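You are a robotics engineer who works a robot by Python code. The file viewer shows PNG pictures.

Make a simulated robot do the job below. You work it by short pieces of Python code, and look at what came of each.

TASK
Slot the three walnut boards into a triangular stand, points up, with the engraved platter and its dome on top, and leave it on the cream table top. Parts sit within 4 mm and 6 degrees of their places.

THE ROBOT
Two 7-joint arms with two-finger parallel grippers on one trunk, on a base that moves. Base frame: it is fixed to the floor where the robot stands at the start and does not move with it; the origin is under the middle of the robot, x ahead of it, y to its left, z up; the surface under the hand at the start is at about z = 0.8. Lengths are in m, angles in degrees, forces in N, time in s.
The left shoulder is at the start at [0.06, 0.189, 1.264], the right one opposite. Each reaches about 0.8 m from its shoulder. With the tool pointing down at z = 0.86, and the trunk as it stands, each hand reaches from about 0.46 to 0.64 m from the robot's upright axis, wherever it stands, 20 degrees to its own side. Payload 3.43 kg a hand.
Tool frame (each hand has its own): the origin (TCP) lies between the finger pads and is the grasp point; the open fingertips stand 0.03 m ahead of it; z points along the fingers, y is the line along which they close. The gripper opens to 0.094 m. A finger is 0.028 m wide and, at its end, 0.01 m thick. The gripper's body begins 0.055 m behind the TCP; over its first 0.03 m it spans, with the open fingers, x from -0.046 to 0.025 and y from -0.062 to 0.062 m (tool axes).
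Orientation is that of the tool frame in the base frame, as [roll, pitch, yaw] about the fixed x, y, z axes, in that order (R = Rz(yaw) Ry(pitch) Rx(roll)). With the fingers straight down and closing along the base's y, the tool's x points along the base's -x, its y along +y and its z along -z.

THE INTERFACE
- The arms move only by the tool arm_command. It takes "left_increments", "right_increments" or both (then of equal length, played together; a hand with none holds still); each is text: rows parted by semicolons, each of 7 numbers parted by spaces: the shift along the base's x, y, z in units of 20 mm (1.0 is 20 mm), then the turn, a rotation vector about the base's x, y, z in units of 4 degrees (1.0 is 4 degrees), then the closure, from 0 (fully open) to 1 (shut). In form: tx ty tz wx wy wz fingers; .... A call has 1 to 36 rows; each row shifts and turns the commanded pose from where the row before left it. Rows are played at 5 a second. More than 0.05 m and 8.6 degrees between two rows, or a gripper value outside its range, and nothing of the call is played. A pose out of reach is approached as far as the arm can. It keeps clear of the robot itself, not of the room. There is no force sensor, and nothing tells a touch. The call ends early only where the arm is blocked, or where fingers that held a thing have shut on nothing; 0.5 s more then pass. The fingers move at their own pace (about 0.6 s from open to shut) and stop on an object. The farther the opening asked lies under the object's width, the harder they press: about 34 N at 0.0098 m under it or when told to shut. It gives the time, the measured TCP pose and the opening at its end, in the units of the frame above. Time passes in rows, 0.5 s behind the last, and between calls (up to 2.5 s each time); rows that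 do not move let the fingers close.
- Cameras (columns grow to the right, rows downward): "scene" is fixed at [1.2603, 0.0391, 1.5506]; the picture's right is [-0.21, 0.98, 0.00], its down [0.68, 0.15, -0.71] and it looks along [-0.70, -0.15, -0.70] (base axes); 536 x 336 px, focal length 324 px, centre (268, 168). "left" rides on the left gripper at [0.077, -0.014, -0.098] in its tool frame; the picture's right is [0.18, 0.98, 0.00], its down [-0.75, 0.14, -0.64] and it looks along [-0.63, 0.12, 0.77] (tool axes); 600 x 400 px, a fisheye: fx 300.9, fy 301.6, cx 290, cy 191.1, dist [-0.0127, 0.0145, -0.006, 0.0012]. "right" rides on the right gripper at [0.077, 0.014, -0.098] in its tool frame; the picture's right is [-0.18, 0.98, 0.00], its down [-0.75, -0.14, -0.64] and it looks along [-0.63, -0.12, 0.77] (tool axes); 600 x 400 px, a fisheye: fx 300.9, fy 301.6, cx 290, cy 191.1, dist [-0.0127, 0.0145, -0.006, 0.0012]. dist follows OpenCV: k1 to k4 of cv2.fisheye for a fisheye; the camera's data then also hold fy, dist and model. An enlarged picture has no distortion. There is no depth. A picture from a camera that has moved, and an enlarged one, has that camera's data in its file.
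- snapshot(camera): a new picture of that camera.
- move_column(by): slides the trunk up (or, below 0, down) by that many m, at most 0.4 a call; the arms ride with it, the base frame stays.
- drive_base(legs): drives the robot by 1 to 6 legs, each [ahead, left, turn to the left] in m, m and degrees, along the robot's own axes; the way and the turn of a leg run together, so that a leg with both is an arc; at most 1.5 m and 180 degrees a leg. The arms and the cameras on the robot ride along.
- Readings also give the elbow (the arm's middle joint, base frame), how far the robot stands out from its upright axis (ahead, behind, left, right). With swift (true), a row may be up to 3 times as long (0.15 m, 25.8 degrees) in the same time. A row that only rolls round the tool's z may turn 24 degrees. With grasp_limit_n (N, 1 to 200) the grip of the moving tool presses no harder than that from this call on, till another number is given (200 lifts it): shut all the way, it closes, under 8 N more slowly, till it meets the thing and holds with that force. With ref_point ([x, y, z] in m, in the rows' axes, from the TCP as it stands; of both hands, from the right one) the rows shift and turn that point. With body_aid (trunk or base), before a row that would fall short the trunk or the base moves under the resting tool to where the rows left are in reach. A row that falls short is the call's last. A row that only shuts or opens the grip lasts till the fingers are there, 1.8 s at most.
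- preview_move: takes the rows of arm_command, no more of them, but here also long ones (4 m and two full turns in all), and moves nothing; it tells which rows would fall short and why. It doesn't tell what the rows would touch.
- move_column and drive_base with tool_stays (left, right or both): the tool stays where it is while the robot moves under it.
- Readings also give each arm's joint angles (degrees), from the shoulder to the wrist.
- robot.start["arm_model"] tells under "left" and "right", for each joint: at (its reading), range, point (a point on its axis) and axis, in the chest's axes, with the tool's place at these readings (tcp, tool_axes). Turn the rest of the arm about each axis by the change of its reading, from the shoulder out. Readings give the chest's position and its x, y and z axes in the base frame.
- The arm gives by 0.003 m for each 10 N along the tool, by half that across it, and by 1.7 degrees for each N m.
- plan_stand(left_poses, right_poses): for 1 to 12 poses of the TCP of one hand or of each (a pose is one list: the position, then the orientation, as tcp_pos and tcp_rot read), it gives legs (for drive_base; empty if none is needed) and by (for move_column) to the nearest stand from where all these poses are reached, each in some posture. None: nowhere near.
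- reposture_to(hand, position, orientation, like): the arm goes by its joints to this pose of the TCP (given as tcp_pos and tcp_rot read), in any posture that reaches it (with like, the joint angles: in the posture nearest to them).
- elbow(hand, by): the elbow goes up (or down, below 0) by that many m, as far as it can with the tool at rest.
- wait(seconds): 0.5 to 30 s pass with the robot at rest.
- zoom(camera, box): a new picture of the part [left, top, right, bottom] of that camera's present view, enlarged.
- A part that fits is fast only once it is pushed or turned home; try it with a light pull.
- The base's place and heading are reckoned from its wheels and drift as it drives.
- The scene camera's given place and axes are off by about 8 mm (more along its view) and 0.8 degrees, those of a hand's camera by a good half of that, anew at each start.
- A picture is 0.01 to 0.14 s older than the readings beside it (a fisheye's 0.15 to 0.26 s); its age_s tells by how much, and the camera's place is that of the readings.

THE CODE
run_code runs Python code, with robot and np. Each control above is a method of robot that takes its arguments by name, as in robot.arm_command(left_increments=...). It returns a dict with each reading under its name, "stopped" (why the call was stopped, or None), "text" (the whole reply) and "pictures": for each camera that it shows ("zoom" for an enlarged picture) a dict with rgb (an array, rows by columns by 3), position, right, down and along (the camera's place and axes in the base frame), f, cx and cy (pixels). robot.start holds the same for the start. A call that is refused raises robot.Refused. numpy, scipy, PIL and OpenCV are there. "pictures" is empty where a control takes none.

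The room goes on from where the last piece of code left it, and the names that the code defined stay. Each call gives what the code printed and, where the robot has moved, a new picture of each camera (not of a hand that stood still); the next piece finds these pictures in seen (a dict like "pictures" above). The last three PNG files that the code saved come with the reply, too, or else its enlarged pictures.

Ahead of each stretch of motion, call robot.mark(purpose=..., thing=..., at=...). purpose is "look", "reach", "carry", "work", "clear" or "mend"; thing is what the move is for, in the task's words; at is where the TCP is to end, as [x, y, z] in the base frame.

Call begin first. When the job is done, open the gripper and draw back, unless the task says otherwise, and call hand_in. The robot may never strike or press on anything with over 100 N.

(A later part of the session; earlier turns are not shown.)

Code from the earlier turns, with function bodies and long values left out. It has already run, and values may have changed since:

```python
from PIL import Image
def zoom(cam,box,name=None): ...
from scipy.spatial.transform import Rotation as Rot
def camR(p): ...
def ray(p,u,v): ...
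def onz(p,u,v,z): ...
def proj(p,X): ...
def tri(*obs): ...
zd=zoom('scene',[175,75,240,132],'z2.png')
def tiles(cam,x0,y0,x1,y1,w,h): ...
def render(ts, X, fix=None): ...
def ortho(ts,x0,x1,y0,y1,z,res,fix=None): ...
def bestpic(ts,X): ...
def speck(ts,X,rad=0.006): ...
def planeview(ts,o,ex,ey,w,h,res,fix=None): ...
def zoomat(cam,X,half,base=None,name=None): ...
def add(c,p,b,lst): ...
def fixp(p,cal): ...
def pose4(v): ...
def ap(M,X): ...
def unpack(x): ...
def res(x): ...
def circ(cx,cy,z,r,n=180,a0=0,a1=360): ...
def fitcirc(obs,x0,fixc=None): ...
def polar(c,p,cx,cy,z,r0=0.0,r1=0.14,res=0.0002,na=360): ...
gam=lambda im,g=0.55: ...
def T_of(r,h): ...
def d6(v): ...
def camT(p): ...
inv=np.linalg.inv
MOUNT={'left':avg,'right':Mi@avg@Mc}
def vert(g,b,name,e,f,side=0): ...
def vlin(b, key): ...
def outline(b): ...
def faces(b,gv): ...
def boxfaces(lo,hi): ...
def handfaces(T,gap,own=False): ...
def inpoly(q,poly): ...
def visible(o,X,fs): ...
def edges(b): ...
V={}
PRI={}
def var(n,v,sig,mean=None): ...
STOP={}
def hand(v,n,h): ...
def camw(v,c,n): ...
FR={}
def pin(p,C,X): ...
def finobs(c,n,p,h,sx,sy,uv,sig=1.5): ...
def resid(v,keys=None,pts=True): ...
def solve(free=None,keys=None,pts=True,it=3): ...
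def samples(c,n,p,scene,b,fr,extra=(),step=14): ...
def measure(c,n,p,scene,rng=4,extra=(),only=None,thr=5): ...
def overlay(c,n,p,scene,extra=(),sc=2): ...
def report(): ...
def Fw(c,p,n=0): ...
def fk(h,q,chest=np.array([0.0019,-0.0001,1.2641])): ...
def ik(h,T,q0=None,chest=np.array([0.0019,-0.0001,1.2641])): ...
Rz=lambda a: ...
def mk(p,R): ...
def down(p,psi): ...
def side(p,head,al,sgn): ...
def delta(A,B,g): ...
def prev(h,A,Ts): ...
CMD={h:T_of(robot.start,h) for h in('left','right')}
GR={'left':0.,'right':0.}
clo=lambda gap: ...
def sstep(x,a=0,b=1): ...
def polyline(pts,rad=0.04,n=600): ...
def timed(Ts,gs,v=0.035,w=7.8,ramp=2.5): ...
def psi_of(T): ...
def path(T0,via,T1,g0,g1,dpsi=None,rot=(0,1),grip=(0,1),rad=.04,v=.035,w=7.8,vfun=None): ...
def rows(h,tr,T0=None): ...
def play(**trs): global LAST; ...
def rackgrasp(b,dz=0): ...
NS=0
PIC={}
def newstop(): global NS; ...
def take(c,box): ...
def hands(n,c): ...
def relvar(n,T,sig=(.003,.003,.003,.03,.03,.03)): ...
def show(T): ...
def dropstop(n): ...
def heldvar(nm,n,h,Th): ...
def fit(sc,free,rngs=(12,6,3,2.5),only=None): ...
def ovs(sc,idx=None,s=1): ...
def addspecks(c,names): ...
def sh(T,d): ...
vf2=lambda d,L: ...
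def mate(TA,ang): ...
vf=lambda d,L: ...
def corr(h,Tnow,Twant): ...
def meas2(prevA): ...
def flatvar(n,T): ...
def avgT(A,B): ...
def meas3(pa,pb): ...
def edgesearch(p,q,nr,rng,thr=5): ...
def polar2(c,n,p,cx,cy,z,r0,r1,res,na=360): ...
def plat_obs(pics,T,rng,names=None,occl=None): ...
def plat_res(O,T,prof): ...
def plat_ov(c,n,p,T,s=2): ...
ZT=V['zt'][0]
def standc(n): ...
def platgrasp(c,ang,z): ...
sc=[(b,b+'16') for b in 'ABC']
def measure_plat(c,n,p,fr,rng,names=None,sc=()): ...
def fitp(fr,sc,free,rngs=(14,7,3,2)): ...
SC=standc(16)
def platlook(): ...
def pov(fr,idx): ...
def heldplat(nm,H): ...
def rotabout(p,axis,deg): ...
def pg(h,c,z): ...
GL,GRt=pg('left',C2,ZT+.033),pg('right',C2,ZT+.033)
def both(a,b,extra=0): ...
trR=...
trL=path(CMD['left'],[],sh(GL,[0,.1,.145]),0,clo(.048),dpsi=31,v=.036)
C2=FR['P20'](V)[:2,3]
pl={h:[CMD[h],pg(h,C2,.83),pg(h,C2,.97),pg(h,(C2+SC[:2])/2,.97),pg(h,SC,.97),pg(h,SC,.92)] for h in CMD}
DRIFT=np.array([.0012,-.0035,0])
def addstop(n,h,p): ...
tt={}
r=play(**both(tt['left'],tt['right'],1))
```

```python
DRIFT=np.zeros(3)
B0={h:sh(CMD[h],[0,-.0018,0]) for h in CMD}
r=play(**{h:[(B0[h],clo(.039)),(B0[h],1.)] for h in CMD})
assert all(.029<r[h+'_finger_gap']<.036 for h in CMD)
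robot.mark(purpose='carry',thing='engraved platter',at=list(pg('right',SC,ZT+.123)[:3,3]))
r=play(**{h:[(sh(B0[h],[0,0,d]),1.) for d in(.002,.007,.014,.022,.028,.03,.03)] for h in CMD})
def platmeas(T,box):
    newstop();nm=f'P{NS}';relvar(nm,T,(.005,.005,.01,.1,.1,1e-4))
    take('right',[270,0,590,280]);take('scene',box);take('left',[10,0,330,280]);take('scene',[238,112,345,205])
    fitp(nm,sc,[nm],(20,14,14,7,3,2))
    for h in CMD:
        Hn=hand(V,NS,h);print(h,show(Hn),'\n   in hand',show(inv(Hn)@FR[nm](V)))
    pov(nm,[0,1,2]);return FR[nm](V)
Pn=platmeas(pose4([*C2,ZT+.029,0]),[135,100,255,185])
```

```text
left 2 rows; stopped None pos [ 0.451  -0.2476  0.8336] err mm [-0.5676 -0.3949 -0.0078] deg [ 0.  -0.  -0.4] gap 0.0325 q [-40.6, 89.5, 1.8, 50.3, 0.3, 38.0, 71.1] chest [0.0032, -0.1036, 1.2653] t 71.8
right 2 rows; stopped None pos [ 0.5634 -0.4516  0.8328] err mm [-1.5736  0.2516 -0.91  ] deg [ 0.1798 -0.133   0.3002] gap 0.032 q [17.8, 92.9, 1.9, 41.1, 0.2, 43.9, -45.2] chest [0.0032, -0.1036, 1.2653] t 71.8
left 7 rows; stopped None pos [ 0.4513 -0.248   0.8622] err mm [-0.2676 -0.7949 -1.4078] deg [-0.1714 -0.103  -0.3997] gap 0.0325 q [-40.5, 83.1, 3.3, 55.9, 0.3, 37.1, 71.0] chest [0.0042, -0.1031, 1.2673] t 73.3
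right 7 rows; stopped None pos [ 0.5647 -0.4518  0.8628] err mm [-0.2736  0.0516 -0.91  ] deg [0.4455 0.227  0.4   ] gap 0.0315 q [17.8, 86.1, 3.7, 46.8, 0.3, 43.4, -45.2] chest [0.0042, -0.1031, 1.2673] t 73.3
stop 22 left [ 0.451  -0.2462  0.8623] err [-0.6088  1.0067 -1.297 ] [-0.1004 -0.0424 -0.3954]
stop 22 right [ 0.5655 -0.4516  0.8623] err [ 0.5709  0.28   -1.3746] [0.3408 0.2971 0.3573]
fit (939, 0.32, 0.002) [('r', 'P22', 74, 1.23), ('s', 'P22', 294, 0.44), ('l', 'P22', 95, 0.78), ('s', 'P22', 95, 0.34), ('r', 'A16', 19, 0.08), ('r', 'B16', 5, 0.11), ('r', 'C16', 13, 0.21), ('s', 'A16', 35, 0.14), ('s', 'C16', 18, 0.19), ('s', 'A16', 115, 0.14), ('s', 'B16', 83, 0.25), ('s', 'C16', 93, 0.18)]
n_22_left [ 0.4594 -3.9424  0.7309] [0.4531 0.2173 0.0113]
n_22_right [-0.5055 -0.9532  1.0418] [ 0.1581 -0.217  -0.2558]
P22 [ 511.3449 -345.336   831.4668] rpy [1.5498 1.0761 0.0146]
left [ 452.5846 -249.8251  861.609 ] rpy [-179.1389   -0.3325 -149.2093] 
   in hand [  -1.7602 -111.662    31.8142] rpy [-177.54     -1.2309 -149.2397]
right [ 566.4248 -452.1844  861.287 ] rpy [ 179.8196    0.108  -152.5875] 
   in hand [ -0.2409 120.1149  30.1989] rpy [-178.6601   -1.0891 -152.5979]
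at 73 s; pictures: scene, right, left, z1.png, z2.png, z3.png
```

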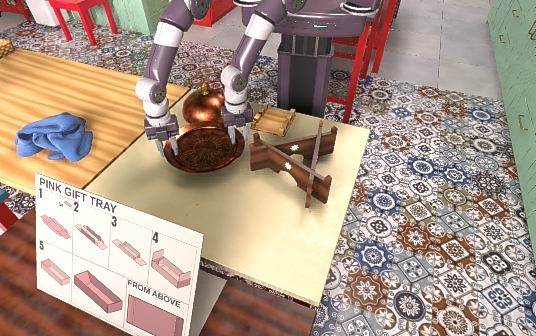

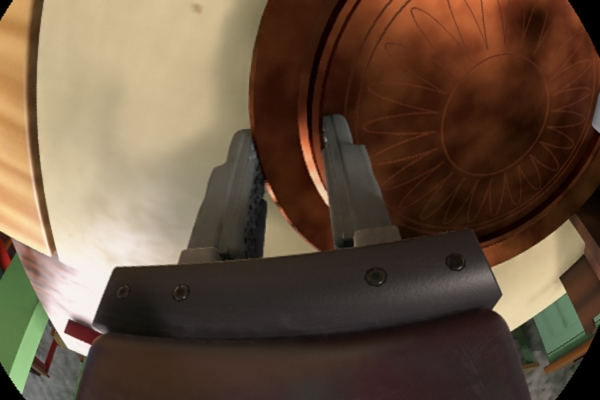

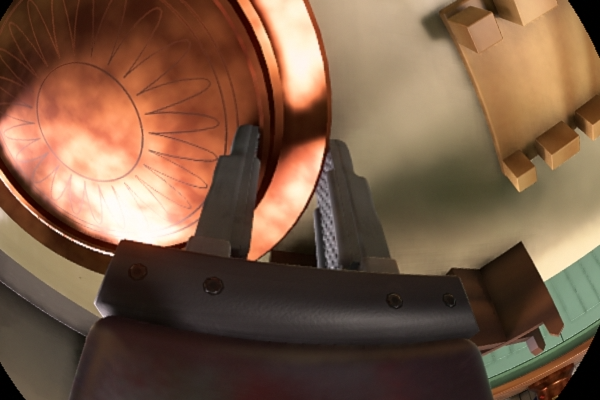

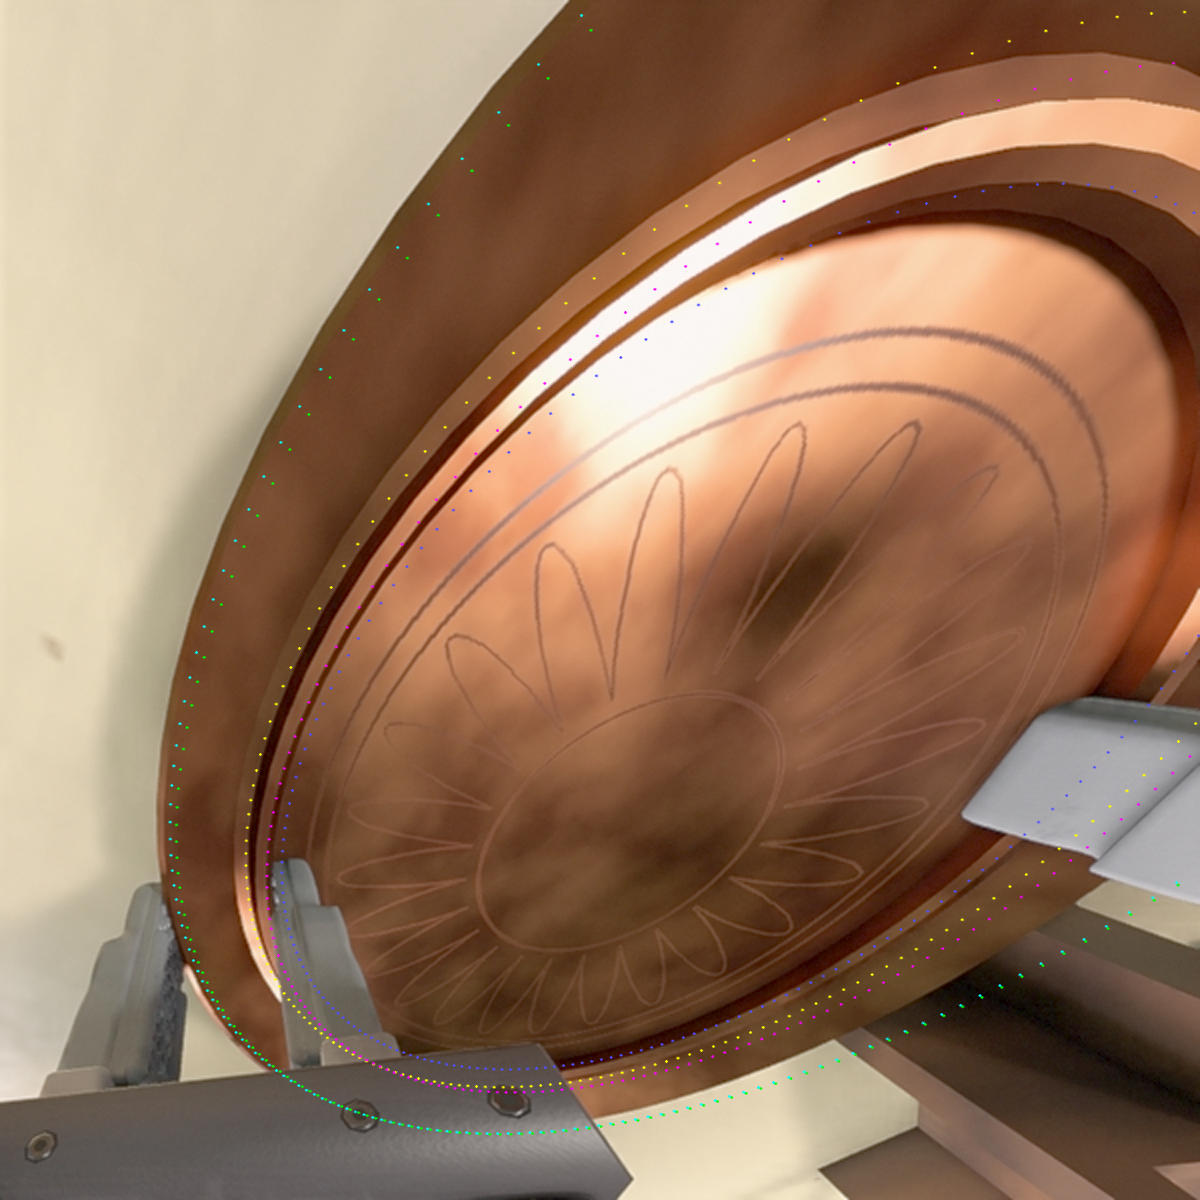

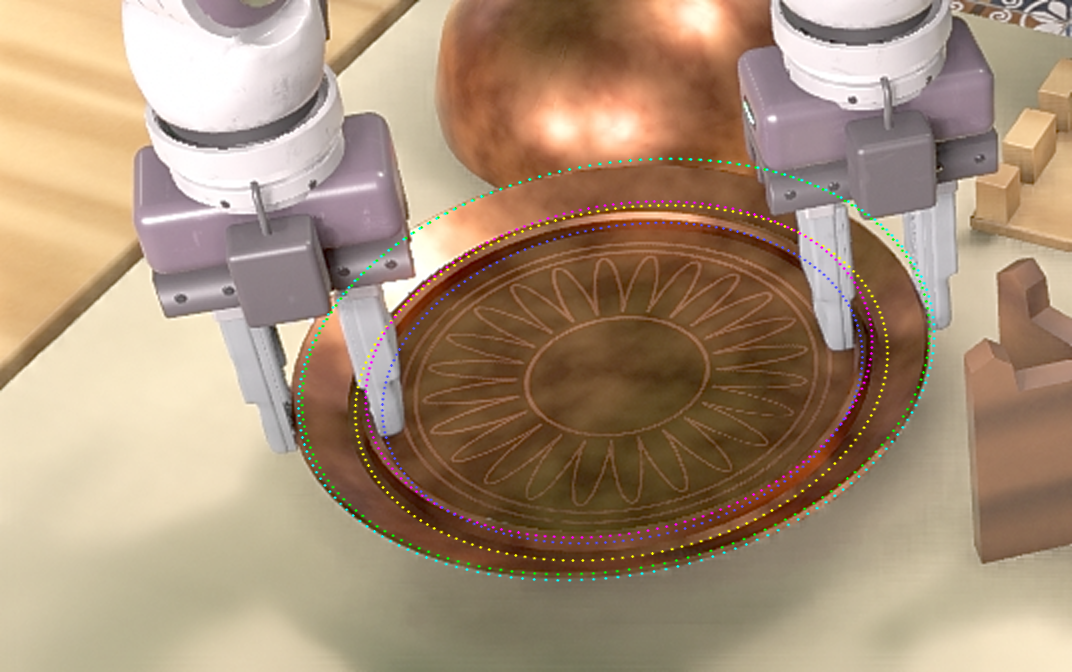

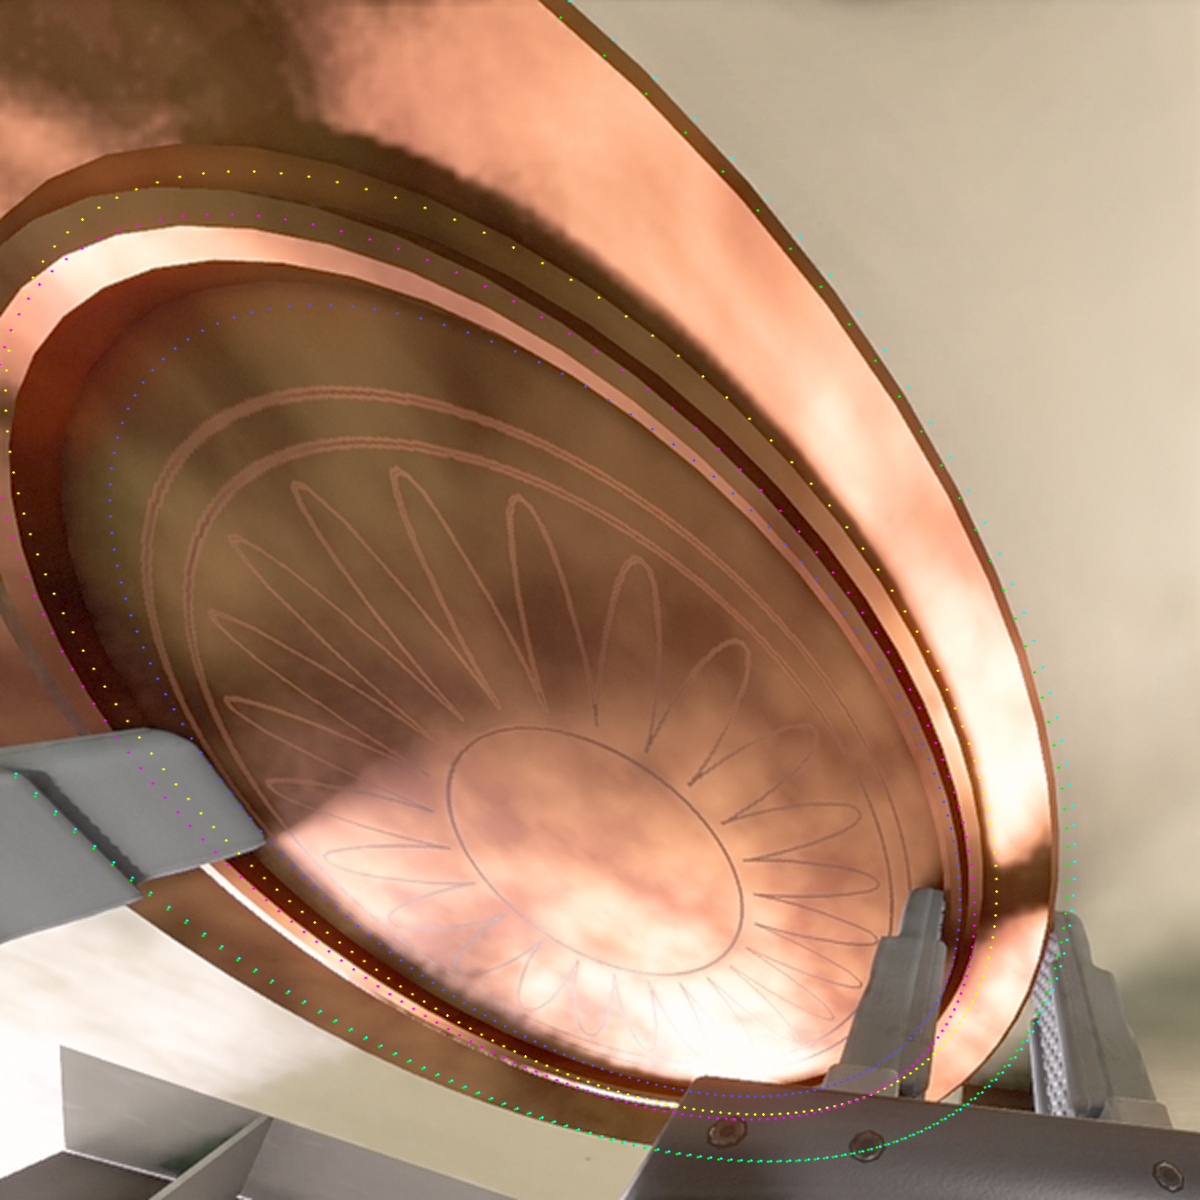

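```python
HH={}
for h in CMD:
    H=inv(hand(V,21,h))@FR['P20'](V);H[1,3]=np.sign(H[1,3])*.1165;H[2,3]+=.0005;HH[h]=H
def inhand(rngs=(9,9,6,4,3,2)):
    for h in CMD:
        nm=f'Q{NS}{h}';V[f'n_{NS}_{h}'][:]=0;heldvar(nm,NS,h,HH[h]);PRI[nm][1][:]=[.002,.001,.003,.03,.03,1e-4]
        for rng in rngs:
            ks=[k for c,p in PIC[NS] if c==h for k in measure_plat(c,NS,p,nm,rng,None,sc)];q=solve([nm],ks,False,it=2)
        HH[h]=inv(hand(V,NS,h))@FR[nm](V);print(h,q,'in hand',show(HH[h]),'\n    world',show(FR[nm](V)))
    nm=f'P{NS}';relvar(nm,avgT(FR[f'Q{NS}left'](V),FR[f'Q{NS}right'](V)),(.005,.005,.005,.05,.05,1e-4))
    for h in CMD:
        D=inv(STOP[NS,h])@FR[nm](V)@inv(HH[h]);V[f'n_{NS}_{h}'][:]=np.r_[D[:3,3],Rot.from_matrix(D[:3,:3]).as_rotvec()]
    fitp(nm,sc,[nm],(5,4,3,2));return FR[nm](V)
Pn=inhand();pov(f'P{NS}',[0,1,2])
```

```text
left (148, 0.23, 0.0) in hand [  -0.1152 -116.3348   33.666 ] rpy [-179.5897    0.0804 -150.7875] 
    world [ 510.6982 -346.2991  829.4739] rpy [-0.002  -0.1789  1.5932]
right (115, 0.28, 0.0) in hand [  1.6549 116.4307  31.0794] rpy [ 178.6359    0.0307 -154.9725] 
    world [ 510.7934 -348.5974  831.9475] rpy [-1.104   0.2123  2.1303]
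fit (1061, 0.22, 0.002) [('r', 'P22', 113, 0.48), ('s', 'P22', 313, 0.22), ('l', 'P22', 149, 0.23), ('s', 'P22', 97, 0.22), ('r', 'A16', 19, 0.08), ('r', 'B16', 5, 0.7), ('r', 'C16', 18, 0.21), ('s', 'A16', 35, 0.14), ('s', 'C16', 18, 0.19), ('l', 'C16', 3, 0.13), ('s', 'A16', 115, 0.14), ('s', 'B16', 83, 0.25), ('s', 'C16', 93, 0.18)]
n_22_left [ 1.7428 -2.1522  1.5637] [0.0632 0.0782 0.0875]
n_22_right [ 0.2608 -1.1903  3.156 ] [-0.1801 -0.3287 -0.1476]
P22 [ 510.1373 -349.2733  827.9041] rpy [-0.1631 -0.1896  1.864 ]
at 73 s; pictures: z1.png, z2.png, z3.png
```

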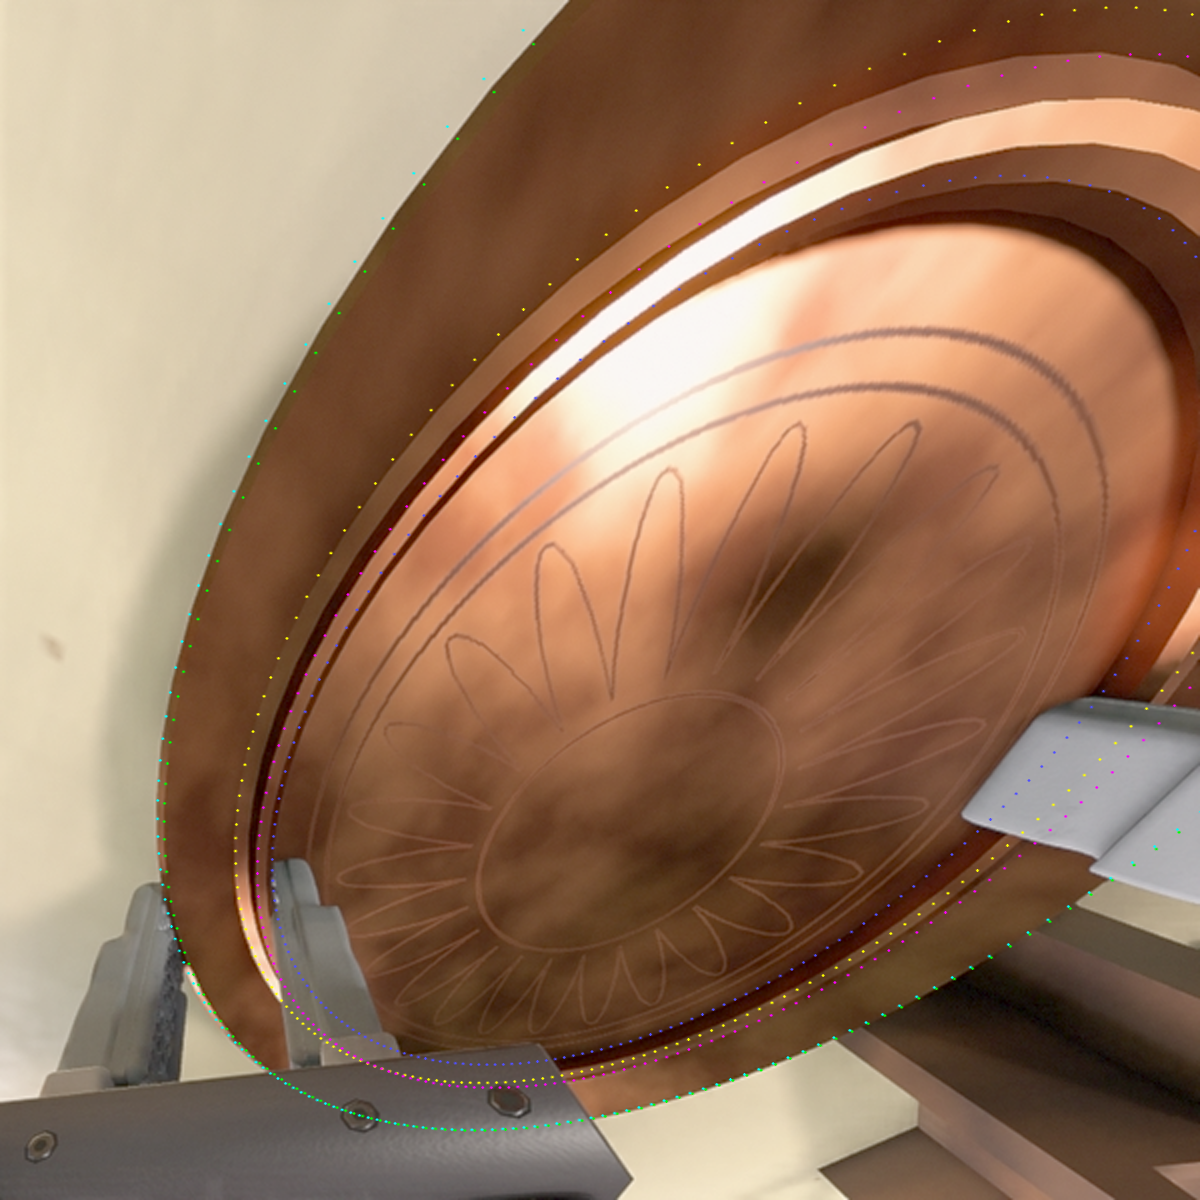

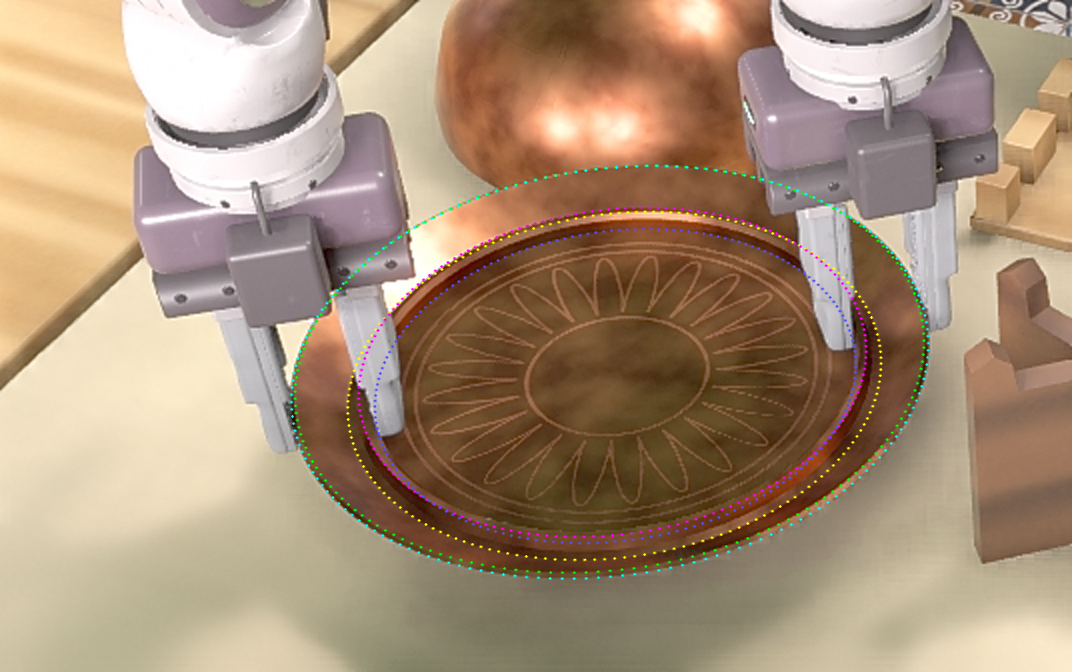

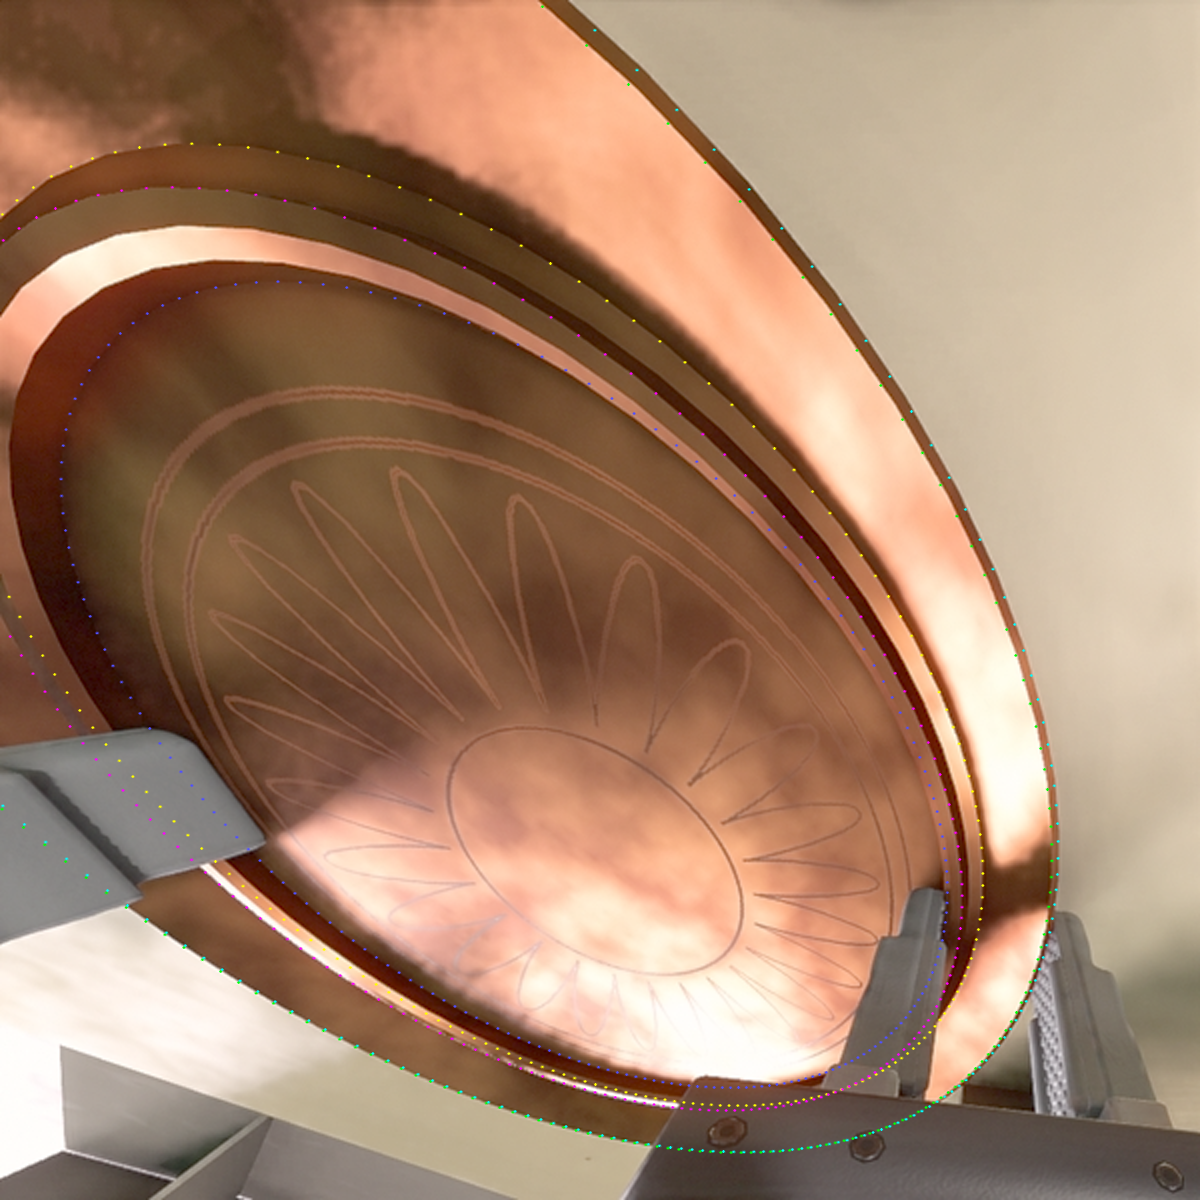

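```python
def multistart(h,H0,n=14):
    rs=np.random.RandomState(0);best=None;nm=f'Q{NS}{h}';V[f'n_{NS}_{h}'][:]=0
    for i in range(n):
        heldvar(nm,NS,h,H0);PRI[nm][1][:]=[.002,.001,.003,.03,.03,1e-4]
        if i: V[nm][:5]=rs.randn(5)*[.001,.0003,.0006,.006,.006]
        for rng in(9,6,4,3):
            ks=[k for c,p in PIC[NS] if c==h for k in measure_plat(c,NS,p,nm,rng)];solve([nm],ks,False,it=1)
        s=(np.abs(resid(V,ks,False))<.8).sum()
        if best is None or s>best[0]: best=(s,inv(hand(V,NS,h))@FR[nm](V))
    print(h,best[0],show(best[1]));return best[1]
H0=inv(hand(V,21,'right'))@FR['P20'](V);H0[:3,3]=[.0008,.1164,.0335]
HH['right']=multistart('right',H0)
Pn=inhand((4,3,2))
d=np.r_[SC[:2],ZT+.106]-Pn[:3,3];up=ZT+.135-Pn[2,3];print(d,up)
I4=np.eye(4)
tr0=path(I4,[[0,0,up],[d[0],d[1],up]],sh(I4,d),1,1,rad=[.03,.022],vfun=lambda s,L:np.minimum(.027,.006+.25*(L-s)))
trs={h:[(sh(CMD[h],t[:3,3]),1.) for t,g in tr0+[tr0[-1]]*2] for h in CMD}
print(np.array([t[:3,3]+Pn[:3,3] for t,g in tr0]))
assert abs(HH['right'][2,3]-.0335)<.0015
r=play(**trs)
newstop()
take('right',[270,0,590,280]);take('scene',[232,105,355,200]);take('left',[10,0,330,280]);take('right',[200,0,480,10]);take('left',[130,0,420,10])
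Pn=inhand();pov(f'P{NS}',[0,1,2]);print('off',(Pn[:3,3]-SC)*1000)
```

```text
right 137 [  0.3142 116.4897  33.8076] rpy [ 179.8401    0.3677 -154.9711]
left (148, 0.24, 0.0) in hand [  -0.1083 -116.3531   33.6946] rpy [-179.5992    0.0899 -150.7875] 
    world [ 510.7017 -346.3186  829.4454] rpy [-0.0116 -0.1884  1.5932]
right (136, 0.24, 0.0) in hand [  0.3131 116.4999  33.8161] rpy [ 179.8473    0.3676 -154.9711] 
    world [ 511.9436 -347.9114  829.2087] rpy [ 0.1073 -0.1246  2.1274]
fit (1077, 0.2, 0.002) [('r', 'P22', 133, 0.24), ('s', 'P22', 310, 0.23), ('l', 'P22', 149, 0.24), ('s', 'P22', 98, 0.01), ('r', 'A16', 21, 0.18), ('r', 'B16', 5, 0.24), ('r', 'C16', 17, 0.27), ('s', 'A16', 35, 0.14), ('s', 'C16', 18, 0.19), ('s', 'A16', 115, 0.14), ('s', 'B16', 83, 0.25), ('s', 'C16', 93, 0.18)]
n_22_left [ 0.3007 -2.2563  0.1601] [ 0.0288 -0.0605  0.0116]
n_22_right [ 0.3647 -0.3361 -0.6506] [ 0.2057  0.0041 -0.0374]
P22 [ 511.6249 -348.4534  829.3206] rpy [-0.0156 -0.2718  1.8602]
[0.0098 0.3186 0.0767] 0.10565545421749456
[[ 0.5116 -0.3485  0.8344]
 [ 0.5116 -0.3485  0.8503]
 [ 0.5116 -0.3485  0.8764]
 [ 0.5116 -0.3485  0.9025]
 [ 0.5118 -0.3415  0.9269]
 [ 0.5126 -0.3168  0.935 ]
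 [ 0.5134 -0.2908  0.935 ]
 [ 0.5142 -0.2647  0.935 ]
 [ 0.515  -0.2386  0.935 ]
 [ 0.5158 -0.2126  0.935 ]
 [ 0.5167 -0.1858  0.935 ]
 [ 0.5175 -0.1597  0.935 ]
 [ 0.5183 -0.1337  0.935 ]
 [ 0.5191 -0.1076  0.935 ]
 [ 0.5198 -0.0823  0.935 ]
 [ 0.5205 -0.0613  0.935 ]
 [ 0.521  -0.0447  0.9343]
 [ 0.5213 -0.0343  0.9282]
 [ 0.5215 -0.0304  0.919 ]
 [ 0.5215 -0.0299  0.911 ]
 [ 0.5215 -0.0299  0.9074]
 [ 0.5215 -0.0299  0.906 ]]
left 24 rows; stopped None pos [0.4614 0.0725 0.939 ] err mm [-0.0122  1.1364 -1.2633] deg [-0.3768 -0.3436 -0.2996] gap 0.0325 q [-2.0, 49.6, 19.3, 93.5, 2.3, 16.9, 30.7] chest [0.0039, -0.1014, 1.2668] t 78.2
right 24 rows; stopped None pos [ 0.5747 -0.1314  0.9399] err mm [-0.1182  1.8828 -0.4654] deg [0.0872 0.2691 0.4996] gap 0.0315 q [-17.2, 73.3, 6.1, 53.8, 0.1, 46.8, -10.2] chest [0.0039, -0.1014, 1.2668] t 78.2
stop 23 left [0.4605 0.0735 0.9406] err [-0.8935  2.1661  0.3605] [-0.2964 -0.2282 -0.3328]
stop 23 right [ 0.5736 -0.1315  0.9412] err [-1.2514  1.7546  0.8291] [0.0688 0.2497 0.5149]
left (198, 0.24, 0.0) in hand [  -0.3099 -116.4756   34.9958] rpy [-179.4566    0.0059 -150.7881] 
    world [520.7191 -26.6523 906.9954] rpy [-0.0708 -0.2837  1.6567]
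right (178, 0.25, 0.0) in hand [  0.3117 116.5448  33.788 ] rpy [-179.9277    0.4332 -154.9712] 
    world [519.6893 -28.1341 907.5601] rpy [ 0.0593 -0.2284  2.2863]
fit (954, 0.23, 0.0) [('r', 'P23', 135, 0.25), ('s', 'P23', 290, 0.23), ('l', 'P23', 152, 0.22), ('r', 'P23', 44, 0.29), ('l', 'P23', 47, 0.48), ('r', 'A16', 25, 0.22), ('r', 'C16', 17, 0.29), ('s', 'A16', 24, 0.2), ('s', 'B16', 28, 0.35), ('s', 'C16', 34, 0.16), ('l', 'A16', 19, 0.18), ('l', 'B16', 16, 0.19), ('r', 'A16', 32, 0.16), ('r', 'C16', 30, 0.19), ('l', 'A16', 28, 0.22), ('l', 'B16', 33, 0.31)]
n_23_left [ 0.5783 -0.7151  0.1406] [ 0.0353 -0.0215 -0.0171]
n_23_right [-1.1402  0.2138  0.3931] [ 0.0805 -0.0695 -0.054 ]
P23 [520.6198 -27.5371 907.0633] rpy [-0.0085 -0.3024  1.9715]
off [ -0.8497   2.3475 107.0873]
at 78 s; pictures: scene, right, left, z1.png, z2.png, z3.png
```

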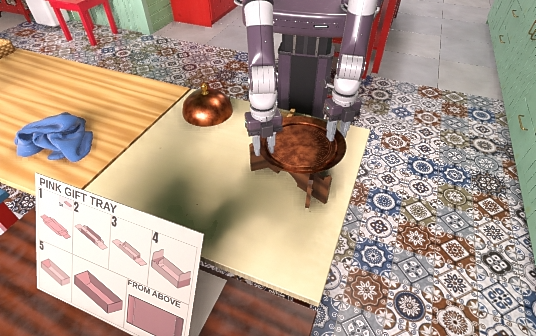

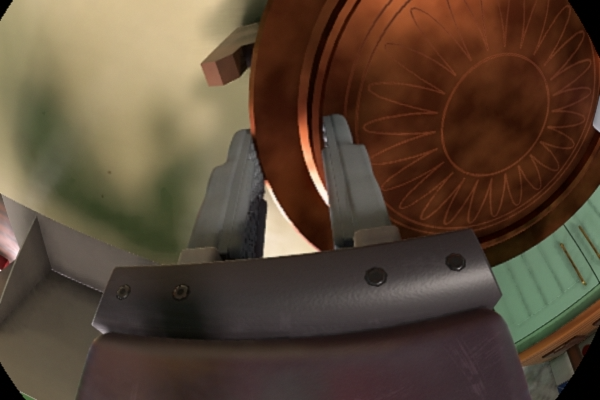

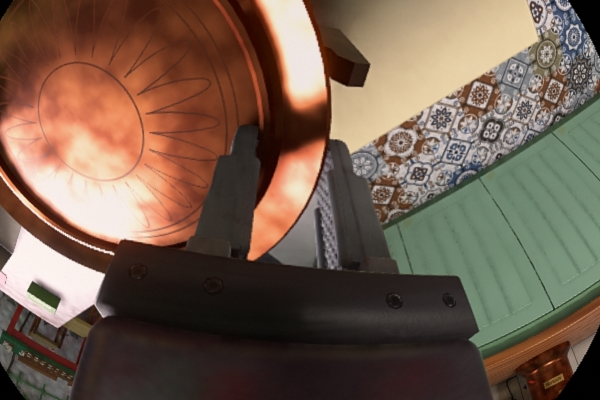

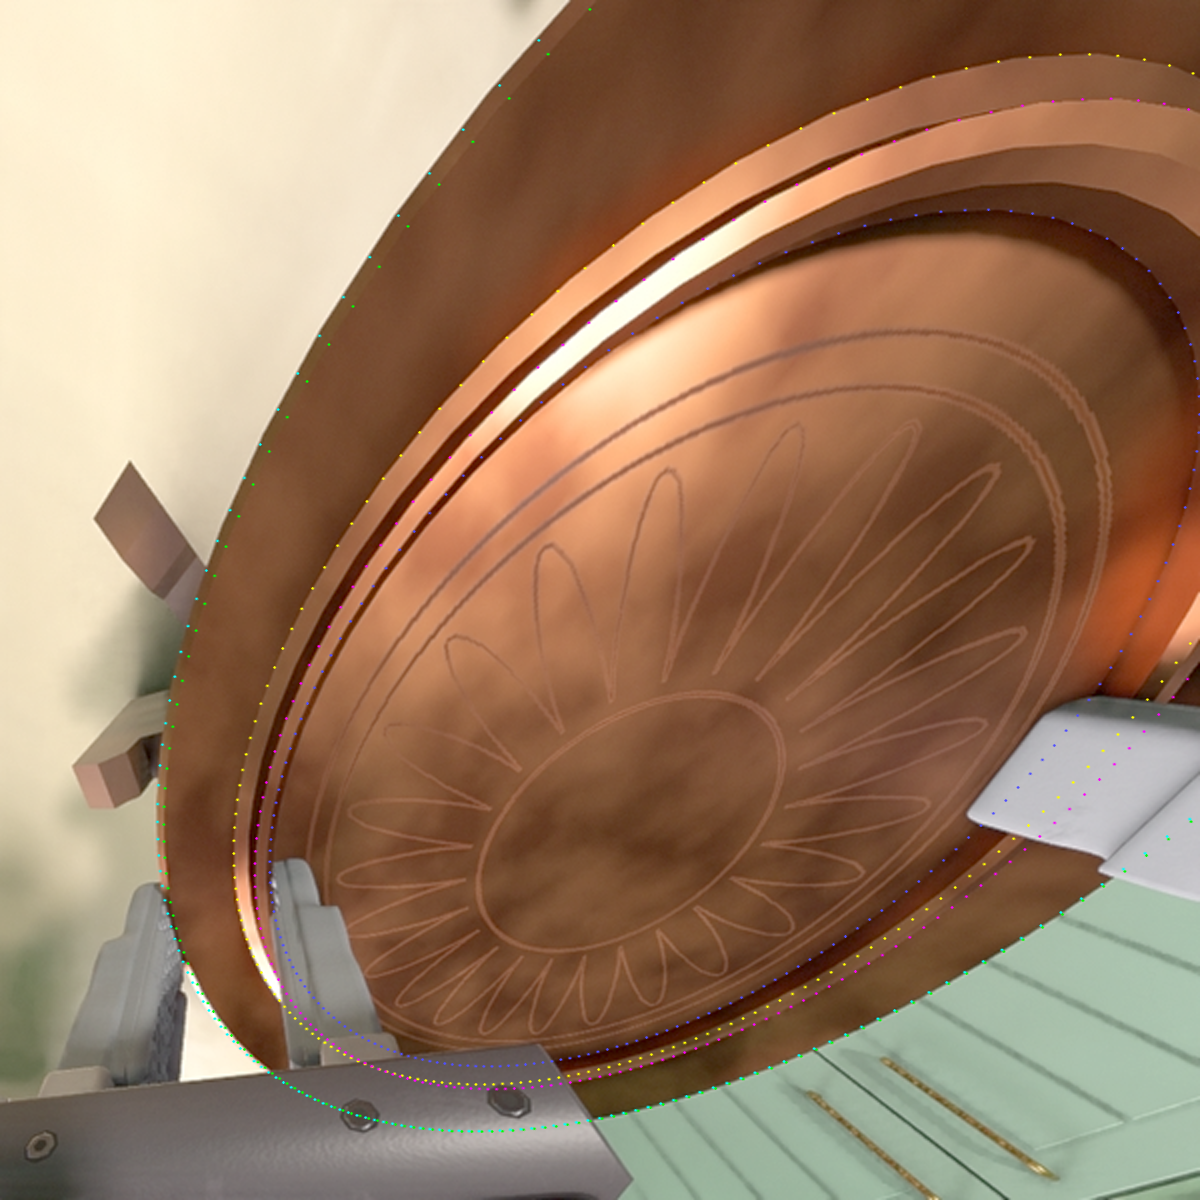

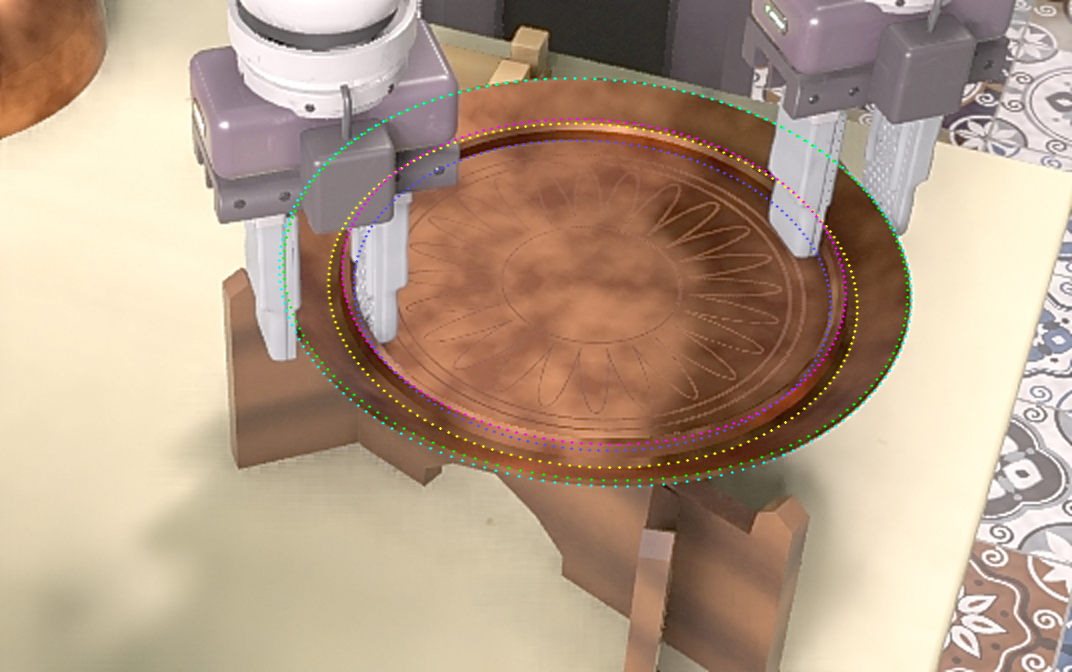

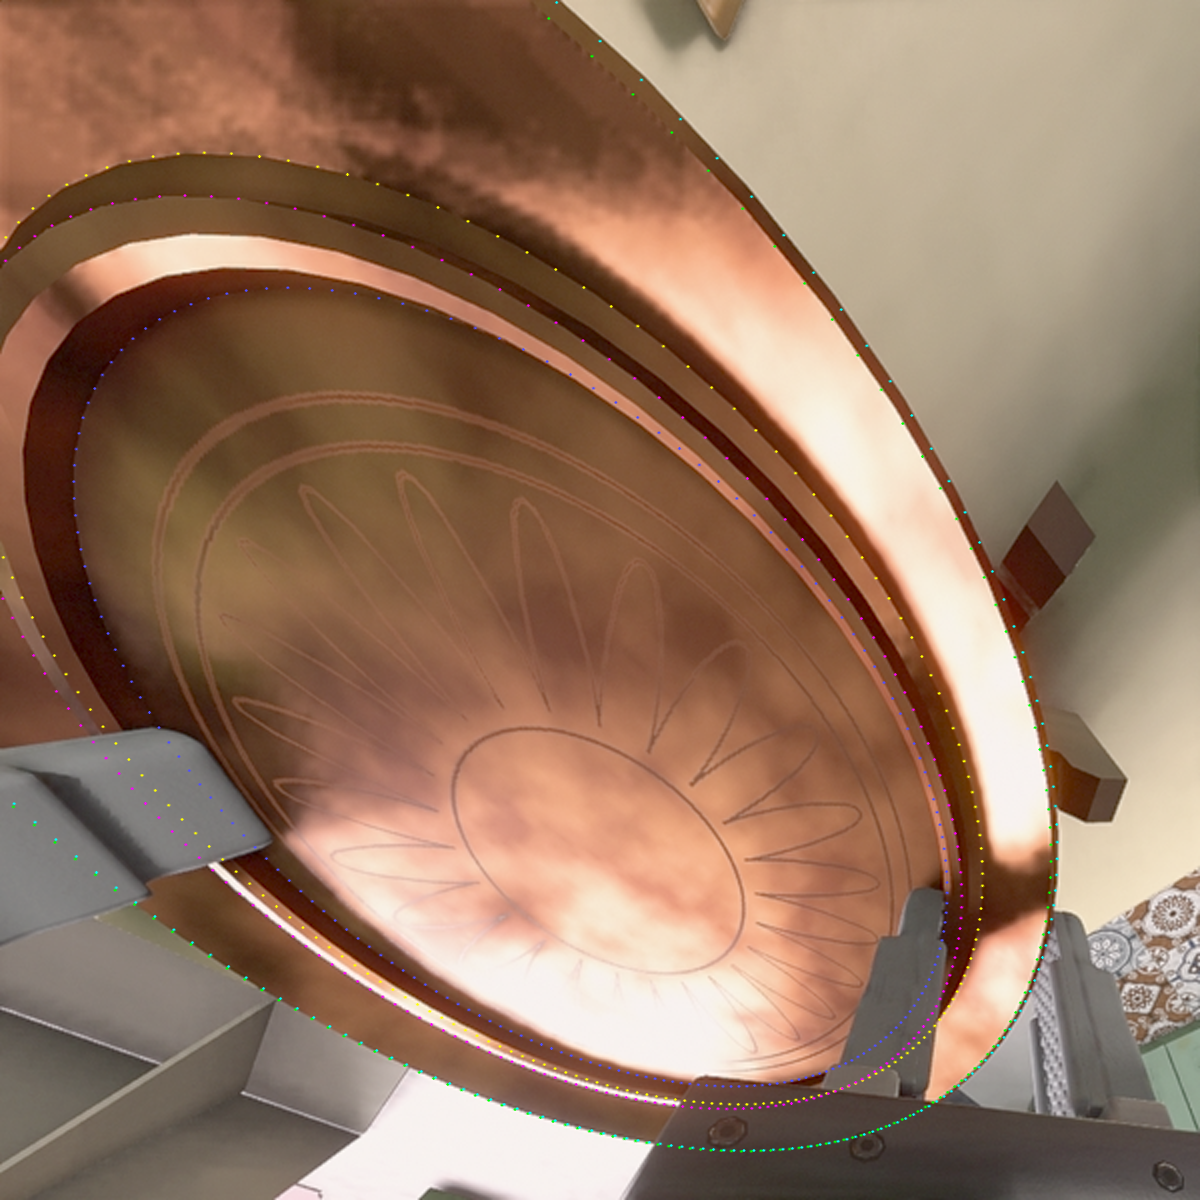

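```python
dxy=SC[:2]-Pn[:2,3]
trs={h:[(sh(CMD[h],[*dxy,-z]),1.) for z in(.002,.006,.011,.015,.0175,.019,.019)] for h in CMD}
r=play(**trs)
newstop()
take('right',[270,0,590,280]);take('scene',[232,105,355,200]);take('left',[10,0,330,280]);take('right',[200,0,480,10]);take('left',[130,0,420,10])
Pn=inhand();pov(f'P{NS}',[1]);print('off',(Pn[:3,3]-SC)*1000)
zd3=zoom('scene',[175,75,240,132]);print('dome picture change',np.abs(zd3['rgb'][30:130,200:310].astype(float)-zd['rgb'][30:130,200:310]).mean())
Image.fromarray(np.hstack([zd['rgb'],zd3['rgb']])).save('z2.png')
```

```text
left 7 rows; stopped None pos [0.4627 0.0704 0.9235] err mm [0.4381 1.384  2.2367] deg [-0.0857 -0.0515 -0.3998] gap 0.0325 q [-2.4, 52.7, 19.5, 91.0, 1.5, 16.6, 31.8] chest [0.003, -0.1006, 1.2673] t 79.7
right 7 rows; stopped None pos [ 0.5757 -0.1331  0.9241] err mm [0.0321 2.5304 2.7346] deg [ 0.358  -0.0429  0.1005] gap 0.0315 q [-16.9, 76.4, 5.9, 51.5, 0.2, 46.1, -10.2] chest [0.003, -0.1006, 1.2673] t 79.7
stop 24 left [0.461  0.0698 0.9243] err [-1.2402  0.7769  3.0485] [-0.1337  0.1231 -0.4467]
stop 24 right [ 0.5752 -0.1345  0.9237] err [-0.4187  1.168   2.304 ] [0.1988 0.0019 0.0929]
left (199, 0.24, 0.0) in hand [  -0.3093 -116.5218   34.6177] rpy [-179.7269    0.0389 -150.7879] 
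    world [520.8376 -30.4488 890.4081] rpy [-0.1674  0.0291  1.5419]
right (179, 0.25, 0.0) in hand [  0.838  116.4971  33.5782] rpy [ 179.9396    0.0433 -154.9712] 
    world [521.8328 -30.8789 890.249 ] rpy [ 0.0477 -0.0901  1.8639]
fit (989, 0.24, 0.0) [('r', 'P24', 133, 0.25), ('s', 'P24', 290, 0.22), ('l', 'P24', 153, 0.24), ('r', 'P24', 44, 0.26), ('l', 'P24', 46, 0.49), ('r', 'A16', 25, 0.26), ('r', 'C16', 21, 0.22), ('s', 'A16', 25, 0.23), ('s', 'B16', 32, 0.28), ('s', 'C16', 33, 0.19), ('l', 'A16', 24, 0.19), ('l', 'B16', 19, 0.22), ('r', 'A16', 35, 0.16), ('r', 'C16', 39, 0.23), ('l', 'A16', 33, 0.23), ('l', 'B16', 37, 0.15)]
n_24_left [-1.046  -0.1637  0.4585] [ 0.1087 -0.0144  0.0195]
n_24_right [-0.622   0.8397 -0.3188] [ 0.1219  0.1257 -0.115 ]
P24 [521.7962 -30.0749 890.3569] rpy [-0.1488 -0.0066  1.7029]
off [ 0.3266 -0.1902 90.3809]
dome picture change 2.630181818181818
at 80 s; pictures: scene, right, left, z1.png, z2.png
```

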